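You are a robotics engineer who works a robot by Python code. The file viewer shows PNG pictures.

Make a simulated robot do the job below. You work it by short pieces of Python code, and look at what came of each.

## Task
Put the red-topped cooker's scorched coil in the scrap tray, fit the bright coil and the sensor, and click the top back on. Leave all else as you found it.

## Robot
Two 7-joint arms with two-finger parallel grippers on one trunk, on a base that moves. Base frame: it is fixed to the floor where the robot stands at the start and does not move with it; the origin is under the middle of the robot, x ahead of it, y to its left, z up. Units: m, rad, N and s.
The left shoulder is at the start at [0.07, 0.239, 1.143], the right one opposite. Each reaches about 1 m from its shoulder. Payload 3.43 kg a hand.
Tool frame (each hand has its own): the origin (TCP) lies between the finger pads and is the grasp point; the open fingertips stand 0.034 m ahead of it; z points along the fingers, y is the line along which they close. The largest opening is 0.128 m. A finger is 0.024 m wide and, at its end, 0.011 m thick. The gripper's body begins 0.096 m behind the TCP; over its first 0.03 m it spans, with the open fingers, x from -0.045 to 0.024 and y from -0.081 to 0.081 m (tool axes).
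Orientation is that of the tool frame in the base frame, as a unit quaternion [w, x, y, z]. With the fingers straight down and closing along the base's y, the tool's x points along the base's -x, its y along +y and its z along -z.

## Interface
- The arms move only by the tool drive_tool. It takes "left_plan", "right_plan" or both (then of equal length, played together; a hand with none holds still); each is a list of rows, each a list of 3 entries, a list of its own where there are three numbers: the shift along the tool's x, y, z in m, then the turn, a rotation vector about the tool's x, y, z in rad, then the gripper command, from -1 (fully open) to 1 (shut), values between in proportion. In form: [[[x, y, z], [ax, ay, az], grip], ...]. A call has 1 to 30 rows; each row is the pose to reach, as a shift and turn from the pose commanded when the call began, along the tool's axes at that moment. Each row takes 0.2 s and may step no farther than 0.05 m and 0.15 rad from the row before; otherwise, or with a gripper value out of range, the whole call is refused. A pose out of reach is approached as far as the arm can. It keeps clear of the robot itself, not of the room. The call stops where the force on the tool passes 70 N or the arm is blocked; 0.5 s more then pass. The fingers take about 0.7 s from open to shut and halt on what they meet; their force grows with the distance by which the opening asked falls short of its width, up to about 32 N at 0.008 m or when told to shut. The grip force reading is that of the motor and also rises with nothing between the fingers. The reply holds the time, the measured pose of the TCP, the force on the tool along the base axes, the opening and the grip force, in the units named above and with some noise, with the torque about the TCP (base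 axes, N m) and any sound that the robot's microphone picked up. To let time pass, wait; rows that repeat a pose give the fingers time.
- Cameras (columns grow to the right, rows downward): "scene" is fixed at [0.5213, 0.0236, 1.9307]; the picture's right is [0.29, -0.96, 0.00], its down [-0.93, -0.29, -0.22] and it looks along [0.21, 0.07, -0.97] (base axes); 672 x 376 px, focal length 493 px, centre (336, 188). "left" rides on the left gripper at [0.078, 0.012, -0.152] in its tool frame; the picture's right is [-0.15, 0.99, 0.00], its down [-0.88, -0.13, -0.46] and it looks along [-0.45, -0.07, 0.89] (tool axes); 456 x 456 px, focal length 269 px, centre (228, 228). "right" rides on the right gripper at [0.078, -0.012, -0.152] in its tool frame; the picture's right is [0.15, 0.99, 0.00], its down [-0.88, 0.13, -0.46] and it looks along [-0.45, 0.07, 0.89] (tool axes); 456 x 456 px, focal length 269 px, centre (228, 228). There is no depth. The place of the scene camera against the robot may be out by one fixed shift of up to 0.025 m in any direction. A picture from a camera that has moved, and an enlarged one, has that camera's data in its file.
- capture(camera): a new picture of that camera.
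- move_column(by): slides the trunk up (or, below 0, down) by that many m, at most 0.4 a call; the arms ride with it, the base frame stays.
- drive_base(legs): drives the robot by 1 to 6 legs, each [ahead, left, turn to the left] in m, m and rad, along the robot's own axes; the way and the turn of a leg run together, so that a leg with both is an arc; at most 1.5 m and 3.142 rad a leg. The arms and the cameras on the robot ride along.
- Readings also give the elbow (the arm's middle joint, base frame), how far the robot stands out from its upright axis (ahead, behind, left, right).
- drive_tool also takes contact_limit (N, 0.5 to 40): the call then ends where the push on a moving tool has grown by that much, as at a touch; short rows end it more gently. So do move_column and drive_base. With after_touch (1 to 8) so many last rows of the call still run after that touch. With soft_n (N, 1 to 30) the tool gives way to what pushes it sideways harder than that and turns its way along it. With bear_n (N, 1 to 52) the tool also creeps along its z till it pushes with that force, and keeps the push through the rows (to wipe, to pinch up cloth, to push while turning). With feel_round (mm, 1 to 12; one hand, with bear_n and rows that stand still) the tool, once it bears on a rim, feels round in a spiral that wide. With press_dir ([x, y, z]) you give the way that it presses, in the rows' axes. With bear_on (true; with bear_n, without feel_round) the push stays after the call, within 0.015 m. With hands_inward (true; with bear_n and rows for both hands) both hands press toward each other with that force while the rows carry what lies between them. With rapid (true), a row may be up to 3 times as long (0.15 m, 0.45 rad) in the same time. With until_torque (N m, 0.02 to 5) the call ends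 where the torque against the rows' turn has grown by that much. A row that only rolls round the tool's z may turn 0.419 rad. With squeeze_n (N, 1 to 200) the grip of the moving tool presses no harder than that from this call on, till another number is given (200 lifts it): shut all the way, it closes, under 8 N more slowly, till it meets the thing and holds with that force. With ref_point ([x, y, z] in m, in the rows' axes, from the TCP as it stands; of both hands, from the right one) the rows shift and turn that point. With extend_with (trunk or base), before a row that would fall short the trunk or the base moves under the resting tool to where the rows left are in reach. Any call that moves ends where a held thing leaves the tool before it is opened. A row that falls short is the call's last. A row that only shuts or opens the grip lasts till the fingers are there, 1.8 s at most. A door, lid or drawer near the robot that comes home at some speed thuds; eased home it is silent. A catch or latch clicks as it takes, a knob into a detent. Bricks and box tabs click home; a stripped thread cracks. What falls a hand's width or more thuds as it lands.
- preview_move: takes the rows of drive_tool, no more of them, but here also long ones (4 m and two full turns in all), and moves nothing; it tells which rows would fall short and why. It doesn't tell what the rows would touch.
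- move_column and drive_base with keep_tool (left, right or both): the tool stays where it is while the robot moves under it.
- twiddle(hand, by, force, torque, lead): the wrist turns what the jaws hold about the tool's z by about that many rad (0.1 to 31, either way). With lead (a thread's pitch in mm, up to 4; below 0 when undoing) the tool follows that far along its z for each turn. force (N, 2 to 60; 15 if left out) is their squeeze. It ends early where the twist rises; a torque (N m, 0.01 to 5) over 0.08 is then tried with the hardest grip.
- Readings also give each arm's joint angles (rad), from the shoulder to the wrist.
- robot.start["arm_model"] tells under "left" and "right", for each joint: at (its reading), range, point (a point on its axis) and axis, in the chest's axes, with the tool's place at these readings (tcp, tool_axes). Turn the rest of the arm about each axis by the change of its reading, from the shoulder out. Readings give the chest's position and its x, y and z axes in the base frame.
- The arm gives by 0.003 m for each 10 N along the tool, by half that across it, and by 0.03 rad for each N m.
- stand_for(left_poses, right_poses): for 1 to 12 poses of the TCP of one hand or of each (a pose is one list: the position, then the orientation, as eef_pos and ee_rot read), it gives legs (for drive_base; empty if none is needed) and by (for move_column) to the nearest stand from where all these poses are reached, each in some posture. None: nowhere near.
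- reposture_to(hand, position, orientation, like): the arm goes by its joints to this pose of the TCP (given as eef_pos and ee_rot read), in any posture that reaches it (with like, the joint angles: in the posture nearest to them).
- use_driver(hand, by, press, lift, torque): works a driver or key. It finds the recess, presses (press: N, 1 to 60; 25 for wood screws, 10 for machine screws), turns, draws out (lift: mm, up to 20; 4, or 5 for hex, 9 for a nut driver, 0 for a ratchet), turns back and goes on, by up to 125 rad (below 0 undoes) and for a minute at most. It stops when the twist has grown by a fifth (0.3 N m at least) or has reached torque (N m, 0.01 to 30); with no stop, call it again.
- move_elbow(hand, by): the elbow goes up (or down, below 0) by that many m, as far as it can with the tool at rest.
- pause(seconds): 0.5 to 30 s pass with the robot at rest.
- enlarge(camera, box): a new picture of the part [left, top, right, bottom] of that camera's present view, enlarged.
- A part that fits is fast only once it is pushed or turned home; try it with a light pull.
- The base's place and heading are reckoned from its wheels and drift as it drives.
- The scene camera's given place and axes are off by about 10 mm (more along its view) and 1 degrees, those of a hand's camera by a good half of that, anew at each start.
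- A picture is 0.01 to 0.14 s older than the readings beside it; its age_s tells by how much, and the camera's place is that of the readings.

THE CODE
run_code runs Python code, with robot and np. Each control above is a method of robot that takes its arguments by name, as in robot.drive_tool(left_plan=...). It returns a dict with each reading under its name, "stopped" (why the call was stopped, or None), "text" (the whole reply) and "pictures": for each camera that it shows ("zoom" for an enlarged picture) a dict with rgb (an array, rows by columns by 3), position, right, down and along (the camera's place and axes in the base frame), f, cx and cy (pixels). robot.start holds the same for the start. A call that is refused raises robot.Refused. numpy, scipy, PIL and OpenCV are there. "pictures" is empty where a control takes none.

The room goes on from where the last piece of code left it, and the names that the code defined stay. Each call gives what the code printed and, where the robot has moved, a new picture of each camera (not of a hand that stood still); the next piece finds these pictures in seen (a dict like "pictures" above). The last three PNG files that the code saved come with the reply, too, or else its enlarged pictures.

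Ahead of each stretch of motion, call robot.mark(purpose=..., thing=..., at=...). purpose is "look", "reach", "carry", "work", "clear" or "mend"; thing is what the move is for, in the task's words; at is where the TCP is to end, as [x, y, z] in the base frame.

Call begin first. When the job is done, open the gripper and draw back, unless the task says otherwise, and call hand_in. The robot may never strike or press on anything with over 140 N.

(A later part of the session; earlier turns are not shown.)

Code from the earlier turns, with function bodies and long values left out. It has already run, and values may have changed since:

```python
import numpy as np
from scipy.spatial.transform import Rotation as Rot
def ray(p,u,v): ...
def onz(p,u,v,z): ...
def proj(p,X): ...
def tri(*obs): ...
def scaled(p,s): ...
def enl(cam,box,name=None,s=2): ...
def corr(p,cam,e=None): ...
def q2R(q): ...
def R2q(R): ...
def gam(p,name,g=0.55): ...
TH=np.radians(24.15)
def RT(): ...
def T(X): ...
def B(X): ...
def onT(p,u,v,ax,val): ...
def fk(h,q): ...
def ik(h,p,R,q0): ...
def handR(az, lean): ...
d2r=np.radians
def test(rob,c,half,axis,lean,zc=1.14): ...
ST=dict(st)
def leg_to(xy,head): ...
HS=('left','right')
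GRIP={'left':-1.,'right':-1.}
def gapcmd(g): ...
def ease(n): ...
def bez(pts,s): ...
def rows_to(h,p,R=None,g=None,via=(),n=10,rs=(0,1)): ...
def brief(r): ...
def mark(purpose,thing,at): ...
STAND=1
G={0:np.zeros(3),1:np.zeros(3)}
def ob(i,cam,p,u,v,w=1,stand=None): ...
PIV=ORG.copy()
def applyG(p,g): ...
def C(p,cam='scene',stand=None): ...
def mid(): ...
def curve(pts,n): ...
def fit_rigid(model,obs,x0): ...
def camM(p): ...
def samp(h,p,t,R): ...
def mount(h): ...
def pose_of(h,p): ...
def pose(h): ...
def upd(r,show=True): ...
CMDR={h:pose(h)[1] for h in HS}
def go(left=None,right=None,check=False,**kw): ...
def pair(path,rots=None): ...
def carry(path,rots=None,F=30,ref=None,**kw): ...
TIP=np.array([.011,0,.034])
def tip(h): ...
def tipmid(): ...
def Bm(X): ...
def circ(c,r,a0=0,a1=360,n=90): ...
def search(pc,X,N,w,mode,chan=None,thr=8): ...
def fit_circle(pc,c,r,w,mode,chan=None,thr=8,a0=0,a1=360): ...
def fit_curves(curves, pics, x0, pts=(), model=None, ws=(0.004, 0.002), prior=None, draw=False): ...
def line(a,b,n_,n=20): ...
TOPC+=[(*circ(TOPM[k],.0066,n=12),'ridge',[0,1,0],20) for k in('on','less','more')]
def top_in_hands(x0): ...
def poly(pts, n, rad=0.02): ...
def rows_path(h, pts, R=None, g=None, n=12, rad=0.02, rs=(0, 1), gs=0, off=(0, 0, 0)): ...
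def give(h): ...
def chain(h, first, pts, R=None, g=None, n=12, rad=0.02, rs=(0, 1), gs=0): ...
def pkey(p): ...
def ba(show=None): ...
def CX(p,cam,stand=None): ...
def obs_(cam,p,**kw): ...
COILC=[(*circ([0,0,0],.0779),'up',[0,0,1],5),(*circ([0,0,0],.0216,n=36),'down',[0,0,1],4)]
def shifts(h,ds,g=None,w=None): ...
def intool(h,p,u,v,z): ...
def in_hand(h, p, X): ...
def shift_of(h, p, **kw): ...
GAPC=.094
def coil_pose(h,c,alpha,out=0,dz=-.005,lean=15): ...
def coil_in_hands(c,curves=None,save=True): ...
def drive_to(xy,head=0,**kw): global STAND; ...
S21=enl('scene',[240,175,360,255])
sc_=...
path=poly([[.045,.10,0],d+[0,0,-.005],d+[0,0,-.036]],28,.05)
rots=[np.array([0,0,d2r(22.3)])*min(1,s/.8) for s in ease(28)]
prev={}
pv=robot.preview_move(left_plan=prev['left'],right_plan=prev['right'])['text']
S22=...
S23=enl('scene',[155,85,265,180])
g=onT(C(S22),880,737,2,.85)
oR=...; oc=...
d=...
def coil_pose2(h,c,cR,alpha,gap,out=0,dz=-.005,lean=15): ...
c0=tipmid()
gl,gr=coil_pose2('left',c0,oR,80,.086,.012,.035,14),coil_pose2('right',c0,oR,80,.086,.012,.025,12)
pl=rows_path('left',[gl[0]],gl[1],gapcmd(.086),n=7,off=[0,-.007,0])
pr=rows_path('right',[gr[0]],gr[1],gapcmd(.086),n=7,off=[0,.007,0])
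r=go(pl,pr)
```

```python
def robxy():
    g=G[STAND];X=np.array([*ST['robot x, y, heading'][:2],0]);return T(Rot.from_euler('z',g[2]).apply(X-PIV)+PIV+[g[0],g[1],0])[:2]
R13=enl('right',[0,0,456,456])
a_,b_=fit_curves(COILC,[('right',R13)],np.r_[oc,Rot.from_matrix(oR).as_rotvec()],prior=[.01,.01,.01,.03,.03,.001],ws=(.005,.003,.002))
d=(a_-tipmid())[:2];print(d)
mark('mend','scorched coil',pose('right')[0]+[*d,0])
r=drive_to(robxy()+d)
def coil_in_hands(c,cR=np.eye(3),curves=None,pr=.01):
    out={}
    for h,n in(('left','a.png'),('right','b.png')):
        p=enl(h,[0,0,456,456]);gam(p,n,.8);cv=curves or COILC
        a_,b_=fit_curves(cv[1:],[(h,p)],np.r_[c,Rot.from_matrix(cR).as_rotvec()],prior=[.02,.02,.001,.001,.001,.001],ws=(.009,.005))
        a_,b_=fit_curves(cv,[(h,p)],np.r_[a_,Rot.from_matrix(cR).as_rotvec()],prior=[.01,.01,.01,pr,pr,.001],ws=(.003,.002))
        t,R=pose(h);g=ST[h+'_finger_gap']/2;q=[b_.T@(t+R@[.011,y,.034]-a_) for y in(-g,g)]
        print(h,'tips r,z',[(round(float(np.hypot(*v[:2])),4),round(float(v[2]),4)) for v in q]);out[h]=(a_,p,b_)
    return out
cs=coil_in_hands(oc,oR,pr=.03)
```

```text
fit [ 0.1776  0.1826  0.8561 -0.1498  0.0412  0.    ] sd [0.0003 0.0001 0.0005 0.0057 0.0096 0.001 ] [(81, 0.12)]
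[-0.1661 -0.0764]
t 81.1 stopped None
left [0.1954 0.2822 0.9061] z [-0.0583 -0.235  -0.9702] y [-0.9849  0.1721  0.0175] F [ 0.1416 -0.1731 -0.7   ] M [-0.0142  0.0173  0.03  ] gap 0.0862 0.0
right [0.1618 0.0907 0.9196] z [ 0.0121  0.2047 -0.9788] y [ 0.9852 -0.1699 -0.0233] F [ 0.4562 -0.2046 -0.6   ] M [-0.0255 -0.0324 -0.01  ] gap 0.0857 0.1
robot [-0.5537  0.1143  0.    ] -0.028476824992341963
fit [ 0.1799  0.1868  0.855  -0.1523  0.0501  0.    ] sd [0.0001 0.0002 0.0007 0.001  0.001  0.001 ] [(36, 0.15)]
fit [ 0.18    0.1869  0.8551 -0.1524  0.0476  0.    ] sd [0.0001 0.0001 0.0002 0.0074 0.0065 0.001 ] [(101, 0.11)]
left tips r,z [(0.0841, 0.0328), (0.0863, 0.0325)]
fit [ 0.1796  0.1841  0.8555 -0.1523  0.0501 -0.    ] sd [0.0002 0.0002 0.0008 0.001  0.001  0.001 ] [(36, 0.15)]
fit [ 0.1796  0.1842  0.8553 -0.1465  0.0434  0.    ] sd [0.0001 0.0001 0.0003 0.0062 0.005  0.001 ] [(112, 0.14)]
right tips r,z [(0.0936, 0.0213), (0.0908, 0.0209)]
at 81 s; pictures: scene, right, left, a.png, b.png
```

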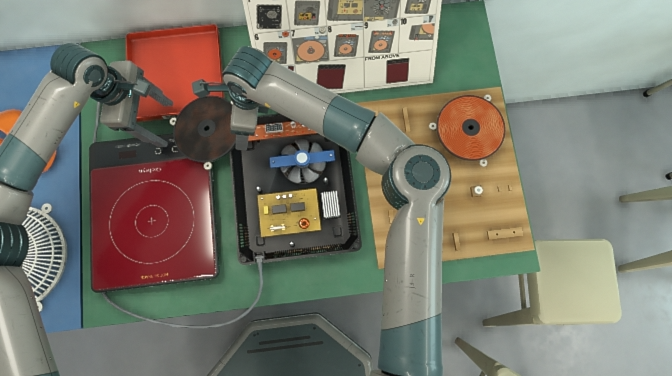

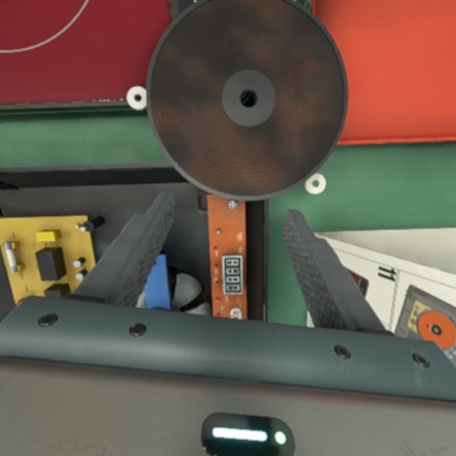

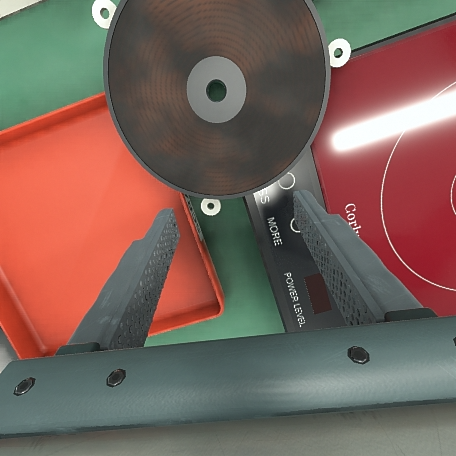

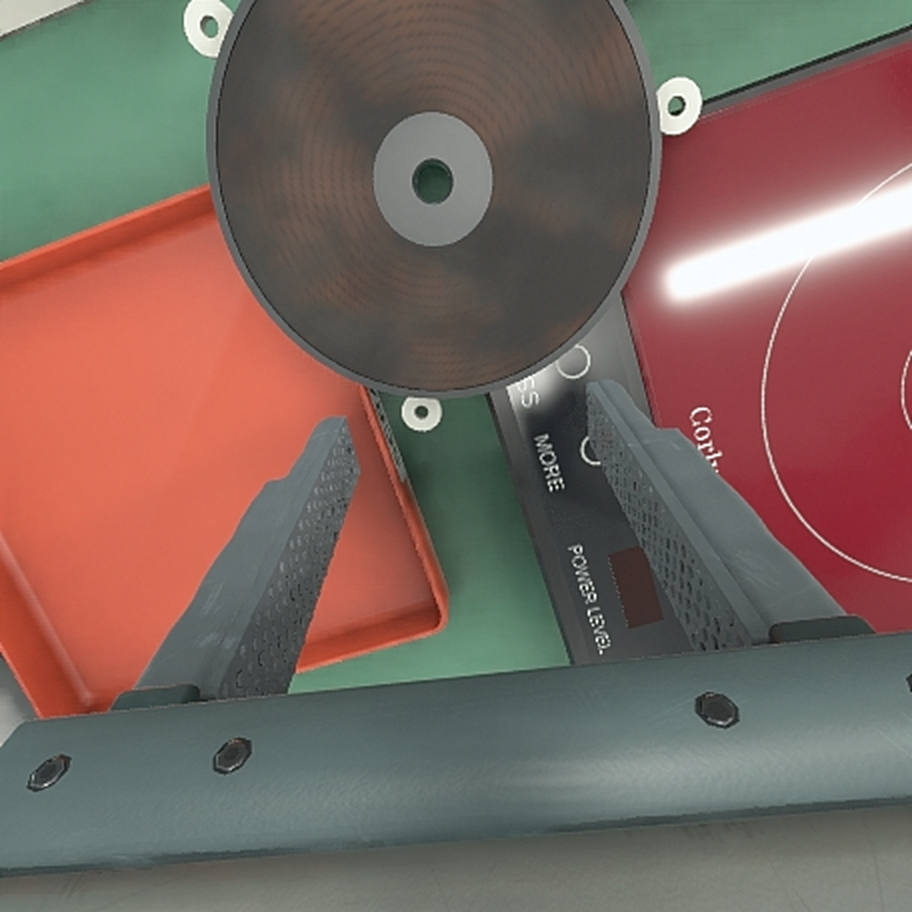

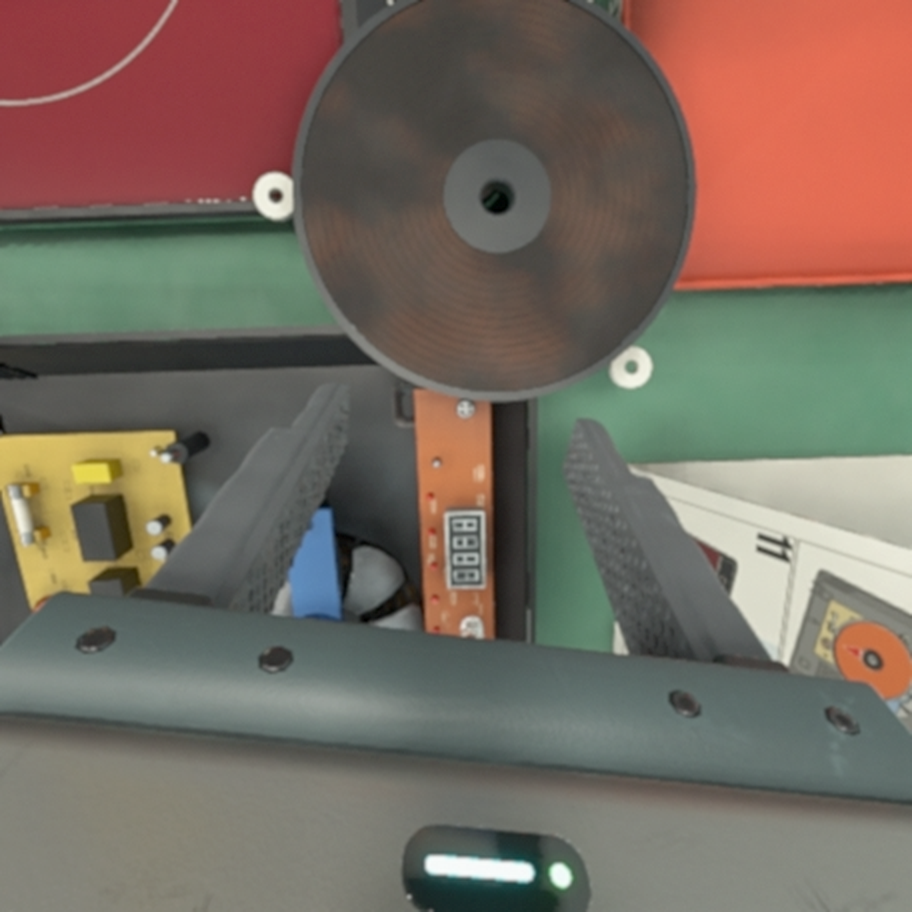

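```python
gl,gr=coil_pose2('left',cs['left'][0],oR,80,.086,.004,-.002,13.5),coil_pose2('right',cs['right'][0],oR,80,.086,.002,-.0055,12)
mark('mend','scorched coil',gr[0])
r=go(rows_path('left',[gl[0]+[0,.001,.012],gl[0]],gl[1],n=6),rows_path('right',[gr[0]+[0,-.002,.012],gr[0]],gr[1],n=6))
r=carry([[0,0,0]]*5,F=28)
cs=coil_in_hands(cs['left'][0],oR,pr=.03)
```

```text
t 83.0 stopped None
left [0.1956 0.2757 0.8728] z [-0.0566 -0.2275 -0.9721] y [-0.9846  0.1738  0.0166] F [ 0.9628 -0.5413  0.2   ] M [ 0.0324 -0.0255 -0.01  ] gap 0.0862 0.1
right [0.1639 0.0981 0.8918] z [ 0.0105  0.2053 -0.9786] y [ 0.9852 -0.1698 -0.025 ] F [-0.2455 -0.5475 -0.4   ] M [-0.0173 -0.0142  0.01  ] gap 0.0857 0.0
left joints allow a turn about the tool's z of: [1.745, -4.014]
right joints allow a turn about the tool's z of: [3.491, -2.443]
t 84.2 stopped None
left [0.194  0.2717 0.873 ] z [-0.0471 -0.1962 -0.9794] y [-0.9857  0.1677  0.0138] F [ 5.7979 24.9079 -0.8   ] M [ 0.7618 -0.232  -0.22  ] gap 0.0869 3.1
right [0.1653 0.1033 0.8916] z [ 0.0037  0.1805 -0.9836] y [ 0.9852 -0.1693 -0.0274] F [ -7.4878 -26.2325   5.4   ] M [-0.7098  0.2744  0.48  ] gap 0.0873 5.0
left joints allow a turn about the tool's z of: [1.92, -4.014]
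right joints allow a turn about the tool's z of: [3.491, -2.443]
fit [ 0.1802  0.1894  0.8543 -0.1523  0.0501 -0.    ] sd [0.0001 0.0002 0.0006 0.001  0.001  0.001 ] [(36, 0.16)]
fit [ 0.1802  0.1894  0.8542 -0.1474  0.0408  0.    ] sd [0.0001 0.0001 0.0002 0.0053 0.0046 0.001 ] [(99, 0.11)]
left tips r,z [(0.0796, -0.0021), (0.08, -0.0023)]
fit [ 0.1785  0.1848  0.8553 -0.1523  0.0501 -0.    ] sd [0.0001 0.0002 0.0007 0.001  0.001  0.001 ] [(36, 0.1)]
fit [ 0.1785  0.1849  0.8549 -0.1465  0.0418  0.    ] sd [0.0001 0.0001 0.0002 0.0057 0.0044 0.001 ] [(110, 0.12)]
right tips r,z [(0.079, -0.0043), (0.0788, -0.0053)]
at 84 s; pictures: scene, right, left, a.png, b.png
```

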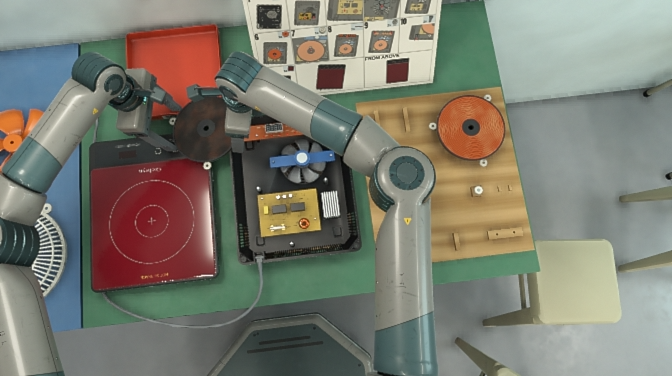

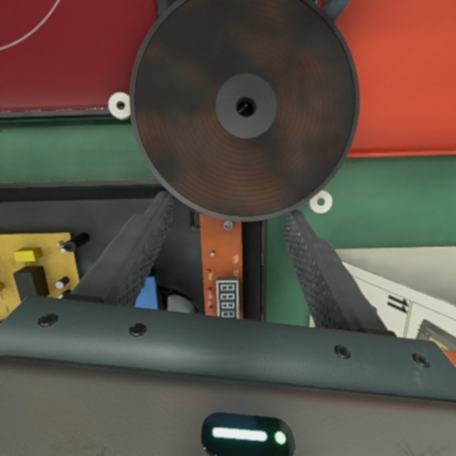

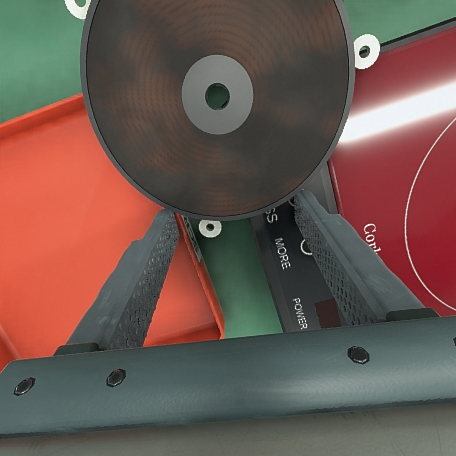

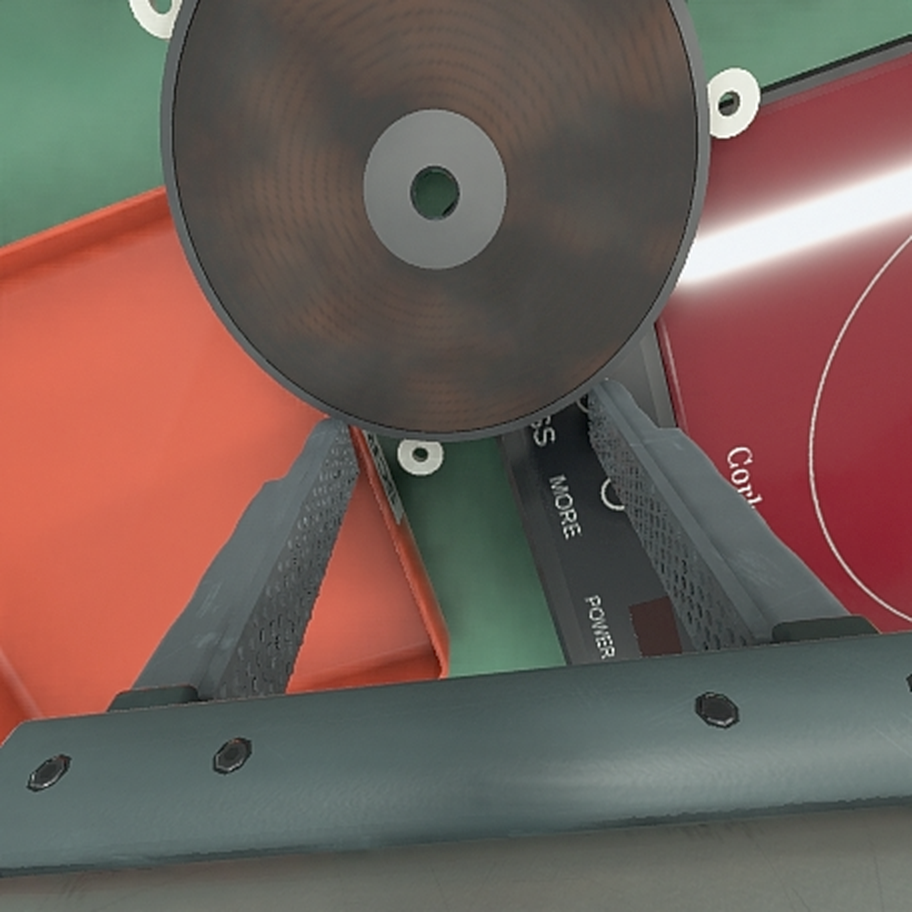

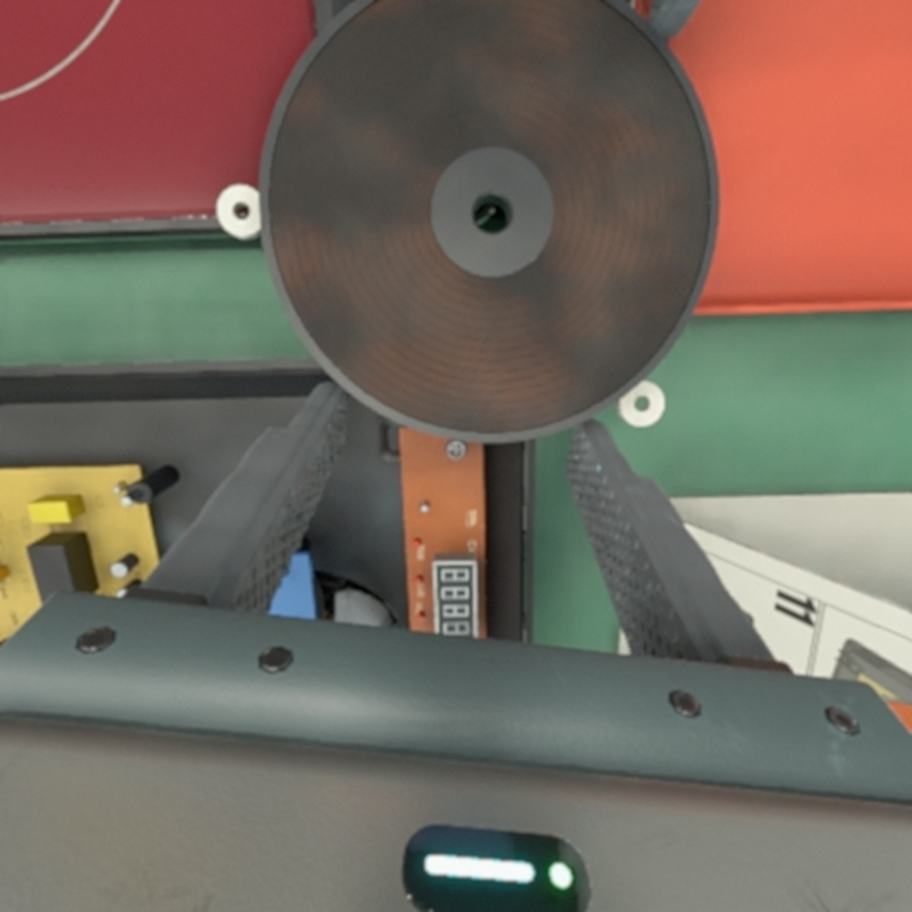

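```python
u=np.array([np.cos(d2r(80)),np.sin(d2r(80)),0]);E=ease(8)
mark('mend','scorched coil',pose('right')[0]+[0,0,.012])
r=go(shifts('left',[np.array([0,0,.03])*s for s in E],w=[-.018*u*s for s in E]),shifts('right',[np.array([0,0,.012])*s for s in E],w=[-.018*u*s for s in E]))
cs=coil_in_hands(tipmid()+[0,0,.0035],pr=.03)
```

```text
t 86.4 stopped None
left [0.1946 0.2696 0.9047] z [-0.0373 -0.1879 -0.9815] y [-0.9862  0.1653  0.0058] F [ 6.9247 27.9097 -0.7   ] M [ 0.8958 -0.2263 -0.09  ] gap 0.0871 4.0
right [0.1665 0.1038 0.9009] z [ 0.0125  0.1656 -0.9861] y [ 0.9858 -0.1671 -0.0156] F [ -6.6256 -26.5095  -3.2   ] M [-0.9018  0.2619  0.46  ] gap 0.0877 6.1
left joints allow a turn about the tool's z of: [1.92, -4.014]
right joints allow a turn about the tool's z of: [3.491, -2.443]
fit [ 0.181   0.1862  0.8738  0.      0.     -0.    ] sd [0.0001 0.0002 0.0007 0.001  0.001  0.001 ] [(36, 0.06)]
fit [ 0.181   0.1862  0.8741  0.0215  0.0021 -0.    ] sd [0.0001 0.0001 0.0002 0.0063 0.005  0.001 ] [(101, 0.1)]
left tips r,z [(0.0798, -0.002), (0.0803, -0.002)]
fit [ 0.1797  0.184   0.8766  0.     -0.     -0.    ] sd [0.0001 0.0002 0.0008 0.001  0.001  0.001 ] [(36, 0.14)]
fit [ 0.1797  0.184   0.8759  0.0208 -0.0014 -0.    ] sd [0.0001 0.0001 0.0002 0.0064 0.0049 0.001 ] [(101, 0.14)]
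right tips r,z [(0.0784, -0.0048), (0.0783, -0.006)]
at 86 s; pictures: scene, right, left, a.png, b.png
```

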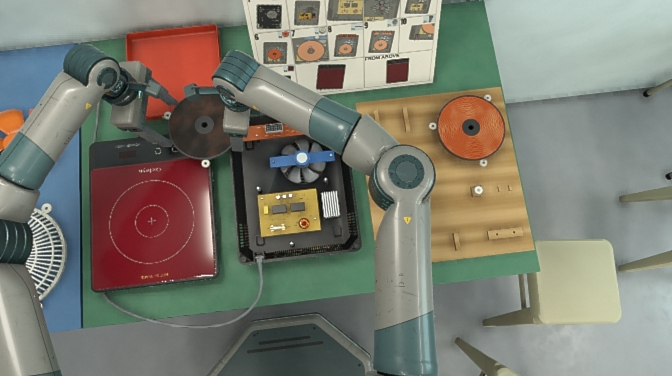

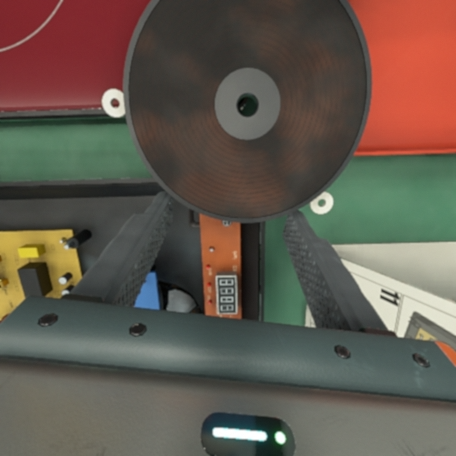

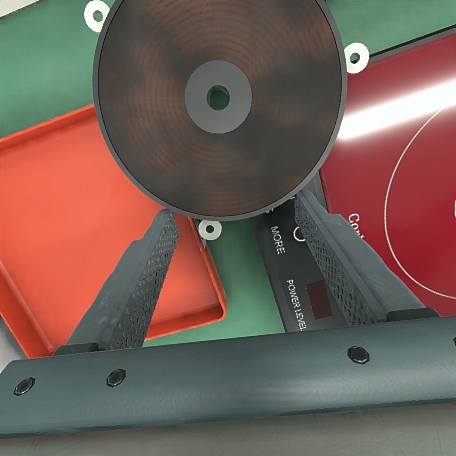

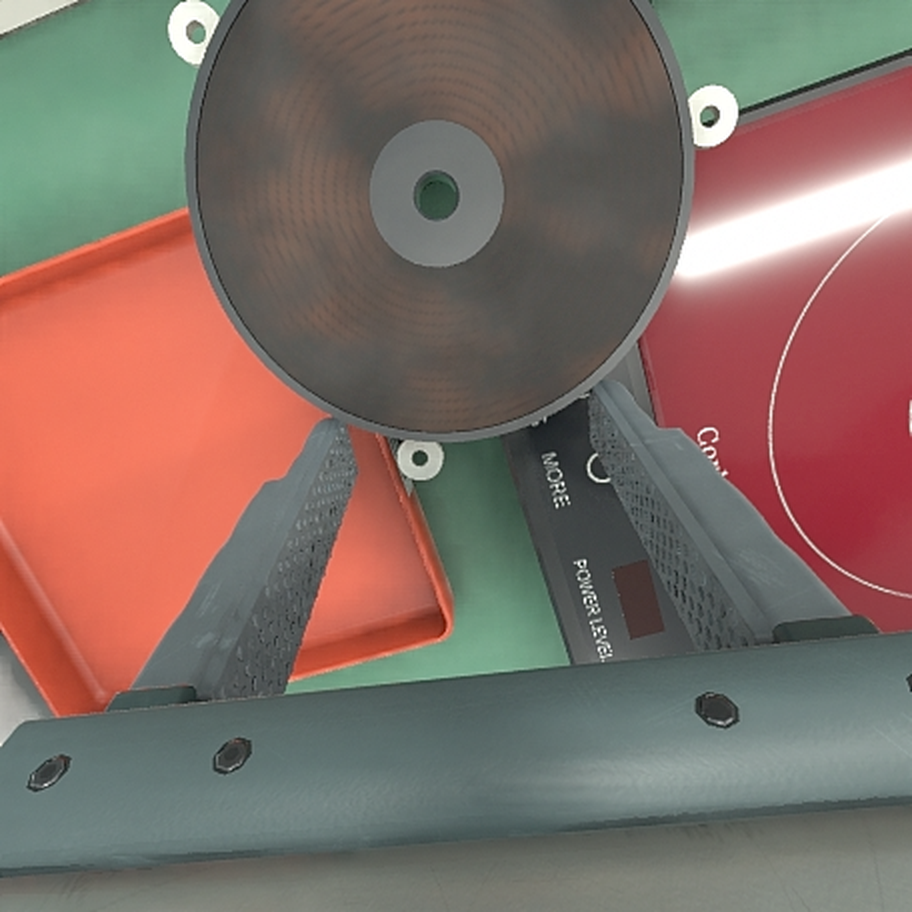

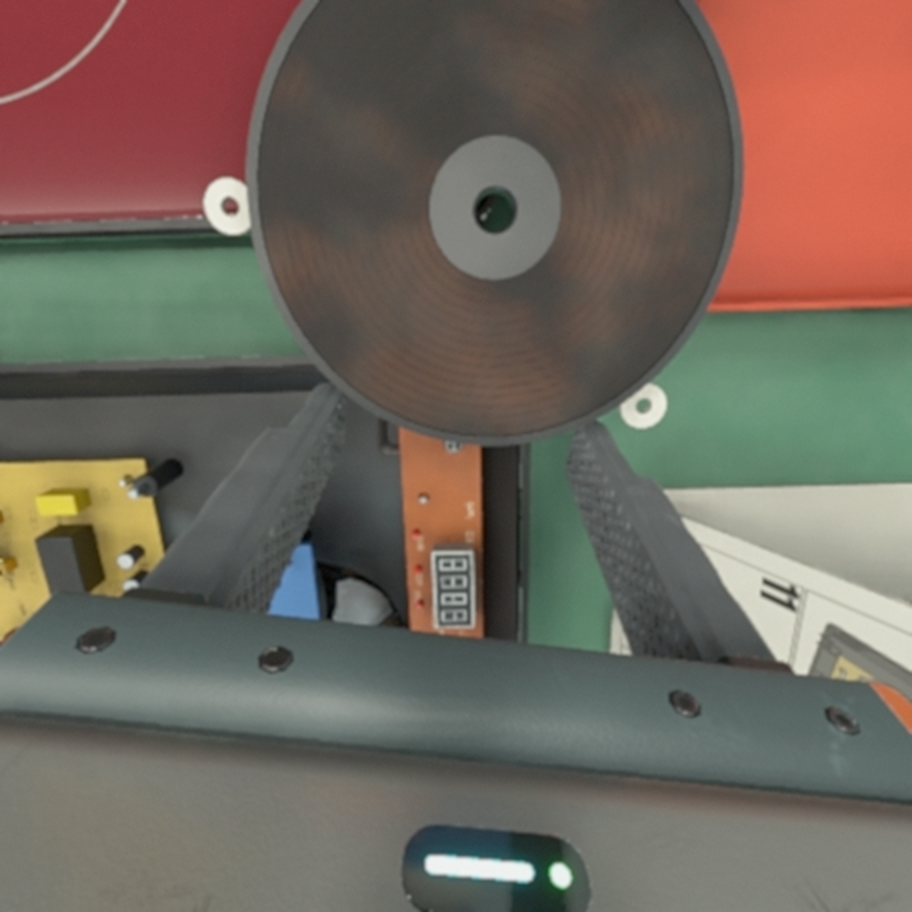

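```python
def heading(): return np.degrees(ST['robot x, y, heading'][2]+G[STAND][2]-TH)
def drive_point(now,to,turn):
    v=Rot.from_euler('z',d2r(turn)).apply([*(np.array(now[:2])-robxy()),0])[:2]
    return drive_to(np.array(to[:2])-v,heading()+turn)
sc_,_=fit_curves(COILC,[('scene',enl('scene',[155,85,265,180]))],[.181,.184,.875,0,0,0],prior=[.01,.01,.001,.02,.02,.001],ws=(.004,.003,.002))
mark('carry','scorched coil',[.345,.176,.90])
r=drive_point(sc_,[.345,.2595],9.3)
cs=coil_in_hands(tipmid()+[0,0,.0035],pr=.03)
S22=enl('scene',[110,5,290,130]);gam(S22,'c.png',.8)
sc_,_=fit_curves(COILC,[('scene',S22)],np.r_[tipmid()[:2],.875,0,0,0],prior=[.01,.01,.001,.02,.02,.001],ws=(.006,.003,.002))
print(T(ST['right_elbow']))
```

```text
fit [0.1818 0.1836 0.8748 0.0215 0.0095 0.    ] sd [0.0004 0.0003 0.001  0.0095 0.0075 0.001 ] [(103, 0.09)]
t 88.6 stopped None
left [0.3435 0.3513 0.9047] z [-0.0052 -0.1915 -0.9815] y [-1.      0.0018  0.0049] F [ 2.4094 28.8383 -0.8   ] M [ 0.8634 -0.2008 -0.12  ] gap 0.0871 4.2
right [0.3439 0.1823 0.8989] z [-0.0131  0.1669 -0.9859] y [ 0.9999 -0.0041 -0.014 ] F [ -2.337  -28.4324  -2.9   ] M [-0.893   0.1593  0.46  ] gap 0.0877 6.0
robot [-0.3662  0.0729  0.    ] 9.310735235640076
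fit [0.3437 0.2667 0.8734 0.     0.     0.    ] sd [0.0001 0.0002 0.0006 0.001  0.001  0.001 ] [(36, 0.08)]
fit [0.3437 0.2668 0.8739 0.0234 0.005  0.    ] sd [0.0001 0.0001 0.0002 0.0063 0.0047 0.001 ] [(102, 0.13)]
left tips r,z [(0.0798, -0.002), (0.0803, -0.002)]
fit [ 0.3438  0.2635  0.8748  0.     -0.     -0.    ] sd [0.0001 0.0002 0.0007 0.001  0.001  0.001 ] [(36, 0.14)]
fit [0.3439 0.2636 0.8741 0.024  0.0006 0.    ] sd [0.0001 0.0001 0.0002 0.0062 0.005  0.001 ] [(98, 0.14)]
right tips r,z [(0.0784, -0.0047), (0.0783, -0.0059)]
fit [0.3471 0.2609 0.875  0.0223 0.0093 0.    ] sd [0.0005 0.0004 0.001  0.0069 0.0047 0.001 ] [(99, 0.09)]
[ 0.1678 -0.1515  1.1277]
at 89 s; pictures: scene, right, left, a.png, b.png, c.png
```

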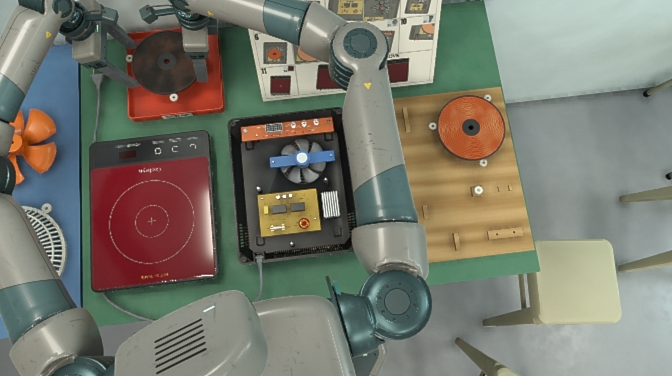

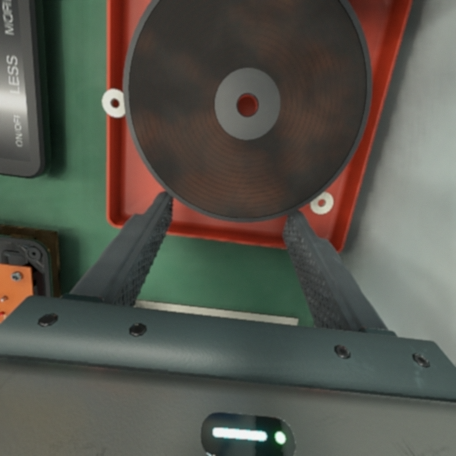

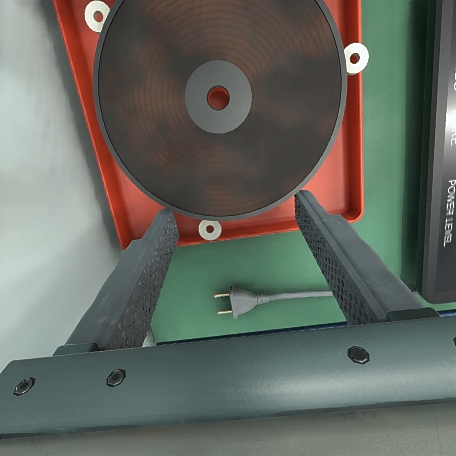

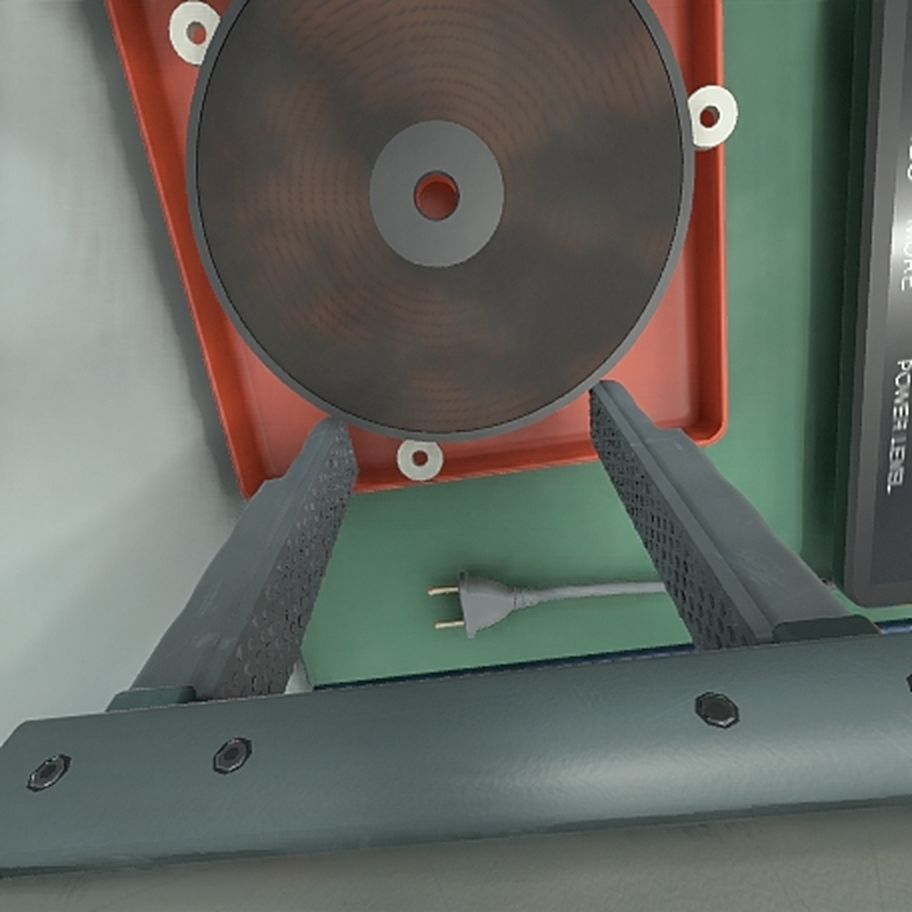

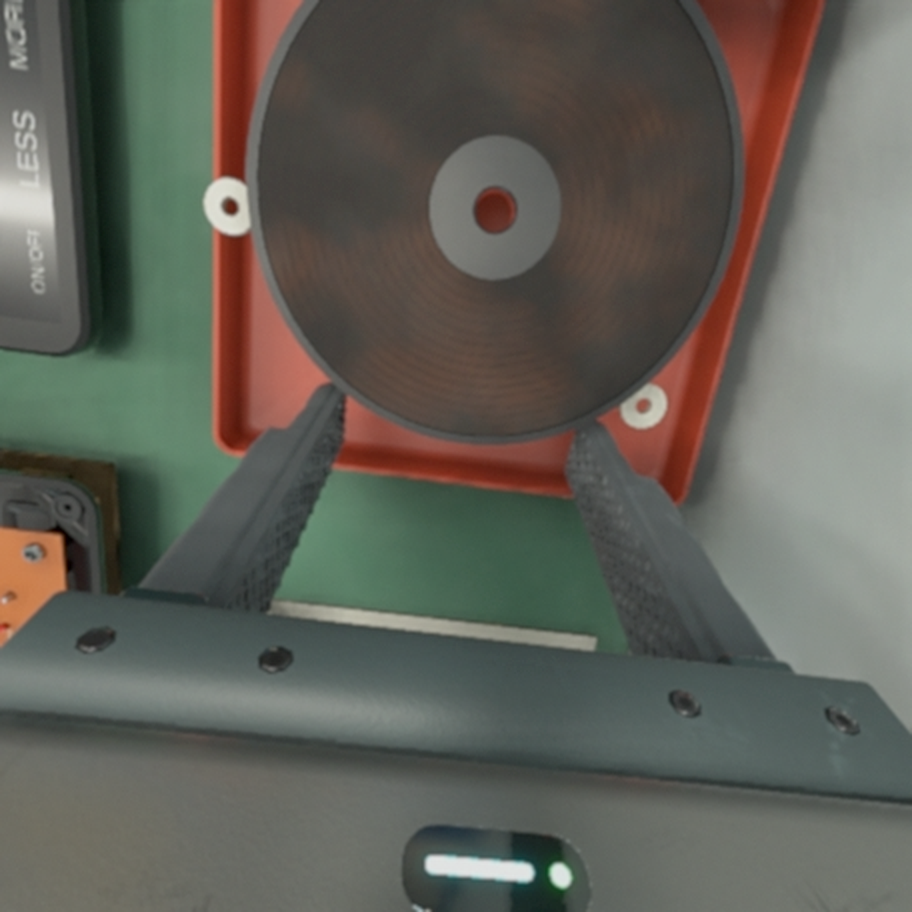

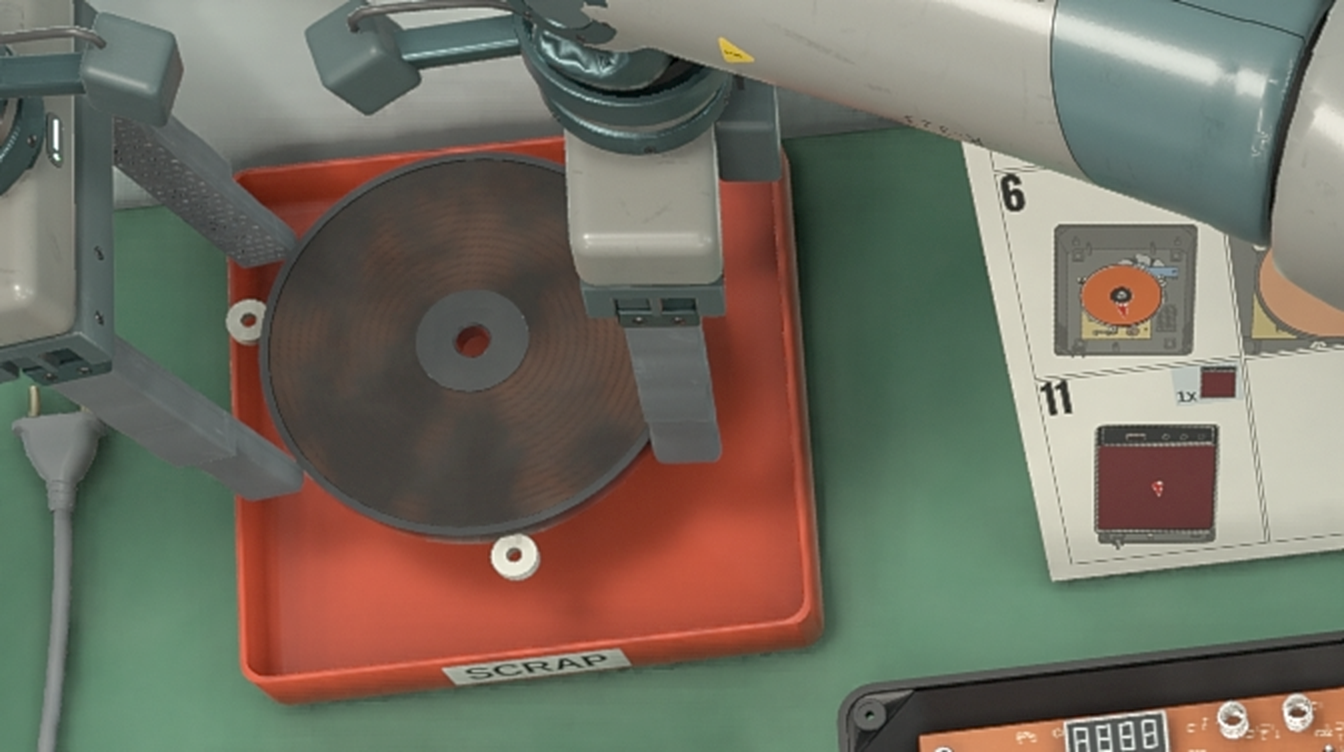

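```python
def both(path,rots=None,extraL=None,**kw):
    rots=[np.zeros(3)]*len(path) if rots is None else rots;c0=tipmid();out=[]
    for h in HS:
        v=pose(h)[0]+give2(h)-c0
        ds=[np.array(a)+Rot.from_rotvec(w).apply(v)-v for a,w in zip(path,rots)]
        if extraL is not None: ds=[a+(.5 if h=='left' else -.5)*np.array(e) for a,e in zip(ds,extraL)]
        out.append(shifts(h,ds,w=rots))
    return go(*out,**kw)
def give2(h):
    F=RT().T@np.array(ST[h+'_wrist_force']);return -F*[.00042,.00042,.0004]
mark('carry','scorched coil',pose('right')[0]+[0,-.0015,-.064])
zs_=[.004,.009,.014,.019,.024,.029,.034,.039,.044,.049,.053,.056,.059,.061,.063,.065,.067]
r=both([[0,-.0015*min(1,z/.02),-z] for z in zs_],contact_limit=5)
cs=coil_in_hands(tipmid()+[0,0,.0035],pr=.03)
```

```text
t 92.5 stopped stopped in row 17 (right hand): the force on the tool changed by as much as was asked; the commanded pose now lies on the row's line, as far along as the tool got
left [0.3425 0.3513 0.8423] z [-0.0023 -0.1849 -0.9828] y [-1.      0.0033  0.0018] F [ 0.8277  1.6015 -0.9   ] M [ 0.0538 -0.0022  0.09  ] gap 0.086 0.5
right [0.3435 0.1813 0.8406] z [-0.0046  0.1611 -0.9869] y [ 1.     -0.0045 -0.0054] F [ 0.0377 -0.8936  0.6   ] M [ 0.0016 -0.1432  0.1   ] gap 0.0864 1.6
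left joints allow a turn about the tool's z of: [1.92, -4.014]
right joints allow a turn about the tool's z of: [3.491, -2.443]
stopped in row 17 (right hand): the force on the tool changed by as much as was asked; the commanded pose now lies on the row's line, as far along as the tool got
fit [0.3424 0.2664 0.8113 0.     0.     0.    ] sd [0.0001 0.0002 0.0007 0.001  0.001  0.001 ] [(36, 0.13)]
fit [ 0.3424  0.2663  0.8112  0.0018 -0.0024  0.    ] sd [0.0001 0.0001 0.0002 0.0063 0.0048 0.001 ] [(101, 0.13)]
left tips r,z [(0.0802, -0.0006), (0.0805, -0.0003)]
fit [ 0.344   0.2633  0.8129 -0.      0.      0.    ] sd [0.0001 0.0002 0.0006 0.001  0.001  0.001 ] [(36, 0.12)]
fit [ 0.3441  0.2634  0.8119  0.0089 -0.0062  0.    ] sd [0.0001 0.0001 0.0002 0.0062 0.0051 0.001 ] [(104, 0.14)]
right tips r,z [(0.0789, -0.002), (0.0785, -0.003)]
at 93 s; pictures: scene, right, left, a.png, b.png
```

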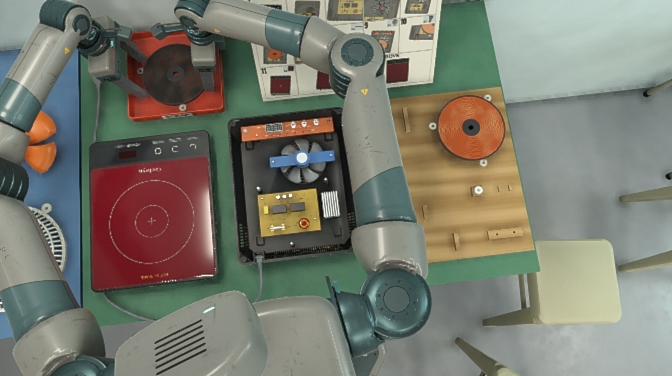

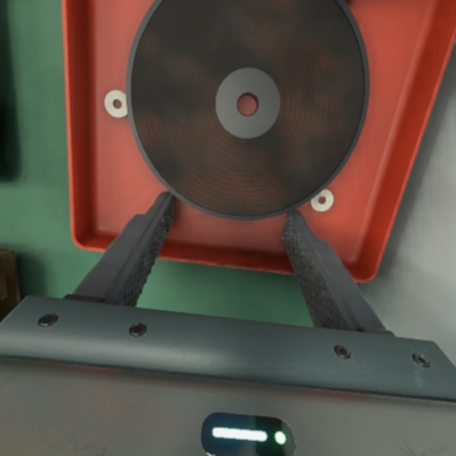

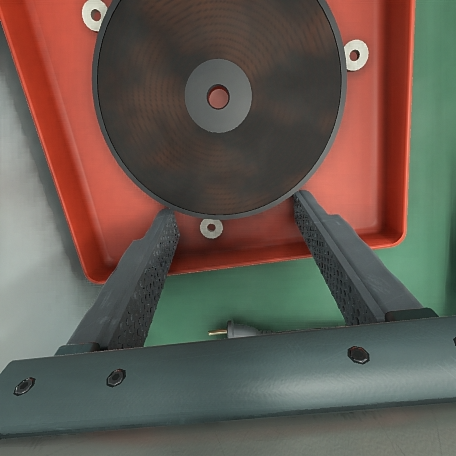

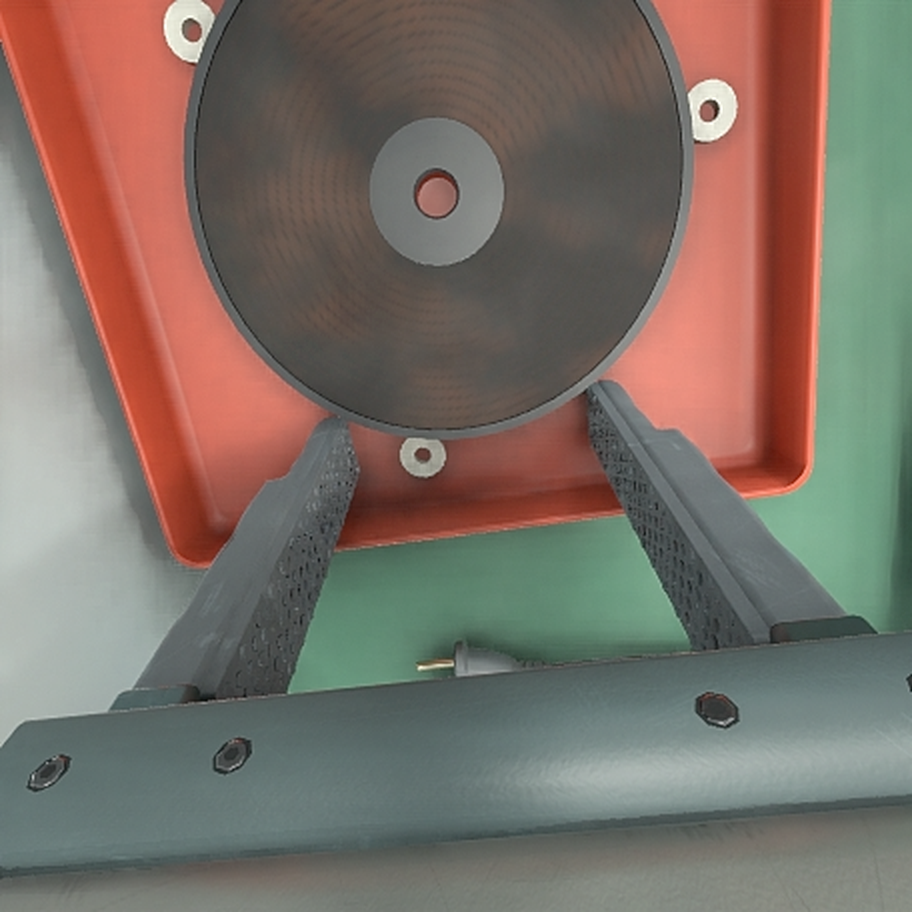

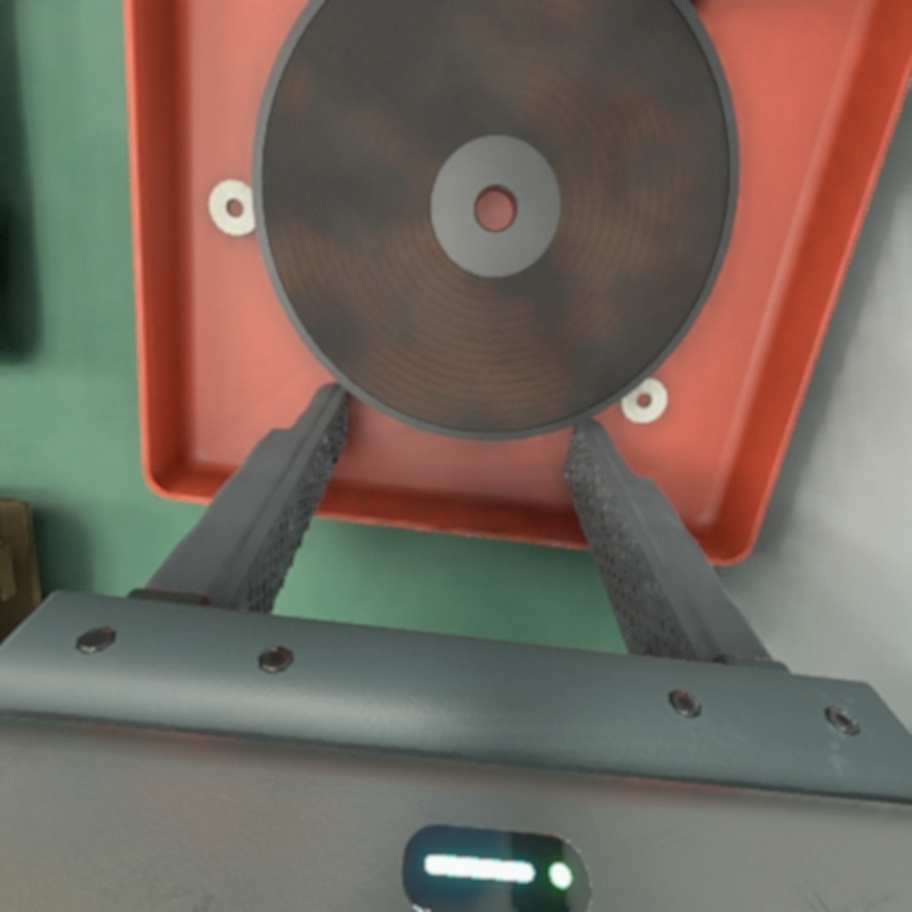

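```python
for h in HS: CMDR[h]=pose(h)[1]
pL,pR=pose('left')[0],pose('right')[0]
gl,gr=coil_pose('left',[.17,.15,.905],97,.012,0),coil_pose('right',[.17,.15,.905],97,.012,0)
def chain(h,first,pts,R=None,g=None,n=12,rad=.02,rs=(0,1),gs=0,off=None):
    rows=[[(CMDR[h].T@np.array(d)).tolist(),[0,0,0],GRIP[h]] for d in first];d=np.array(first[-1])
    rest=rows_path(h,pts,R,g,n,rad,rs,gs,off=(give2(h) if off is None else np.array(off))+d)
    return rows+[[(np.array(a)+CMDR[h].T@d).tolist(),b,c] for a,b,c in rest]
pl=chain('left',[[0,.003,0],[0,.004,.004]],[pL+[0,.004,.09],[.22,.33,.935],gl[0]],gl[1],gapcmd(GAPC),n=12,rad=.04,rs=(.25,1),gs=.3,off=[0,0,0])
pr=chain('right',[[0,-.003,0],[0,-.004,.004]],[pR+[0,-.004,.09],[.23,.145,.935],gr[0]],gr[1],gapcmd(GAPC),n=12,rad=.04,rs=(.25,1),gs=.3,off=[0,0,0])
go(pl,pr,check=True)
mark('clear','scorched coil',gr[0])
r=go(pl,pr)
mark('reach','bright coil',[.12,-.24,.935])
r=drive_to((-.42,-.125),0)
```

```text
every row is in reach
t 95.9 stopped None
left [0.1593 0.2445 0.9362] z [ 0.0348 -0.2656 -0.9634] y [-0.9923 -0.1241 -0.0017] F [1.1894 0.453  0.1   ] M [0.0031 0.0315 0.    ] gap 0.0939 0.1
right [0.1812 0.0516 0.9348] z [-0.0358  0.2664 -0.9632] y [ 0.9932  0.1163 -0.0047] F [-0.0221 -0.5381  0.6   ] M [ 0.0315 -0.0031  0.01  ] gap 0.0936 0.1
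left joints allow a turn about the tool's z of: [2.618, -3.316]
right joints allow a turn about the tool's z of: [3.142, -2.793]
t 98.2 stopped None
left [ 0.1263 -0.0387  0.9374] z [-0.0109 -0.2681 -0.9633] y [-0.9992  0.04    0.0002] F [-0.1731 -0.1416  0.2   ] M [-0.0132 -0.005   0.03  ] gap 0.0939 0.0
right [ 0.1185 -0.2327  0.9346] z [ 0.0062  0.2684 -0.9633] y [ 0.9989 -0.0471 -0.0067] F [-0.5601 -0.516   0.6   ] M [-0.0142  0.0173  0.01  ] gap 0.0936 0.2
robot [-0.4196 -0.1221  0.    ] 0.08611473403382279
at 98 s; pictures: scene, right, left
```

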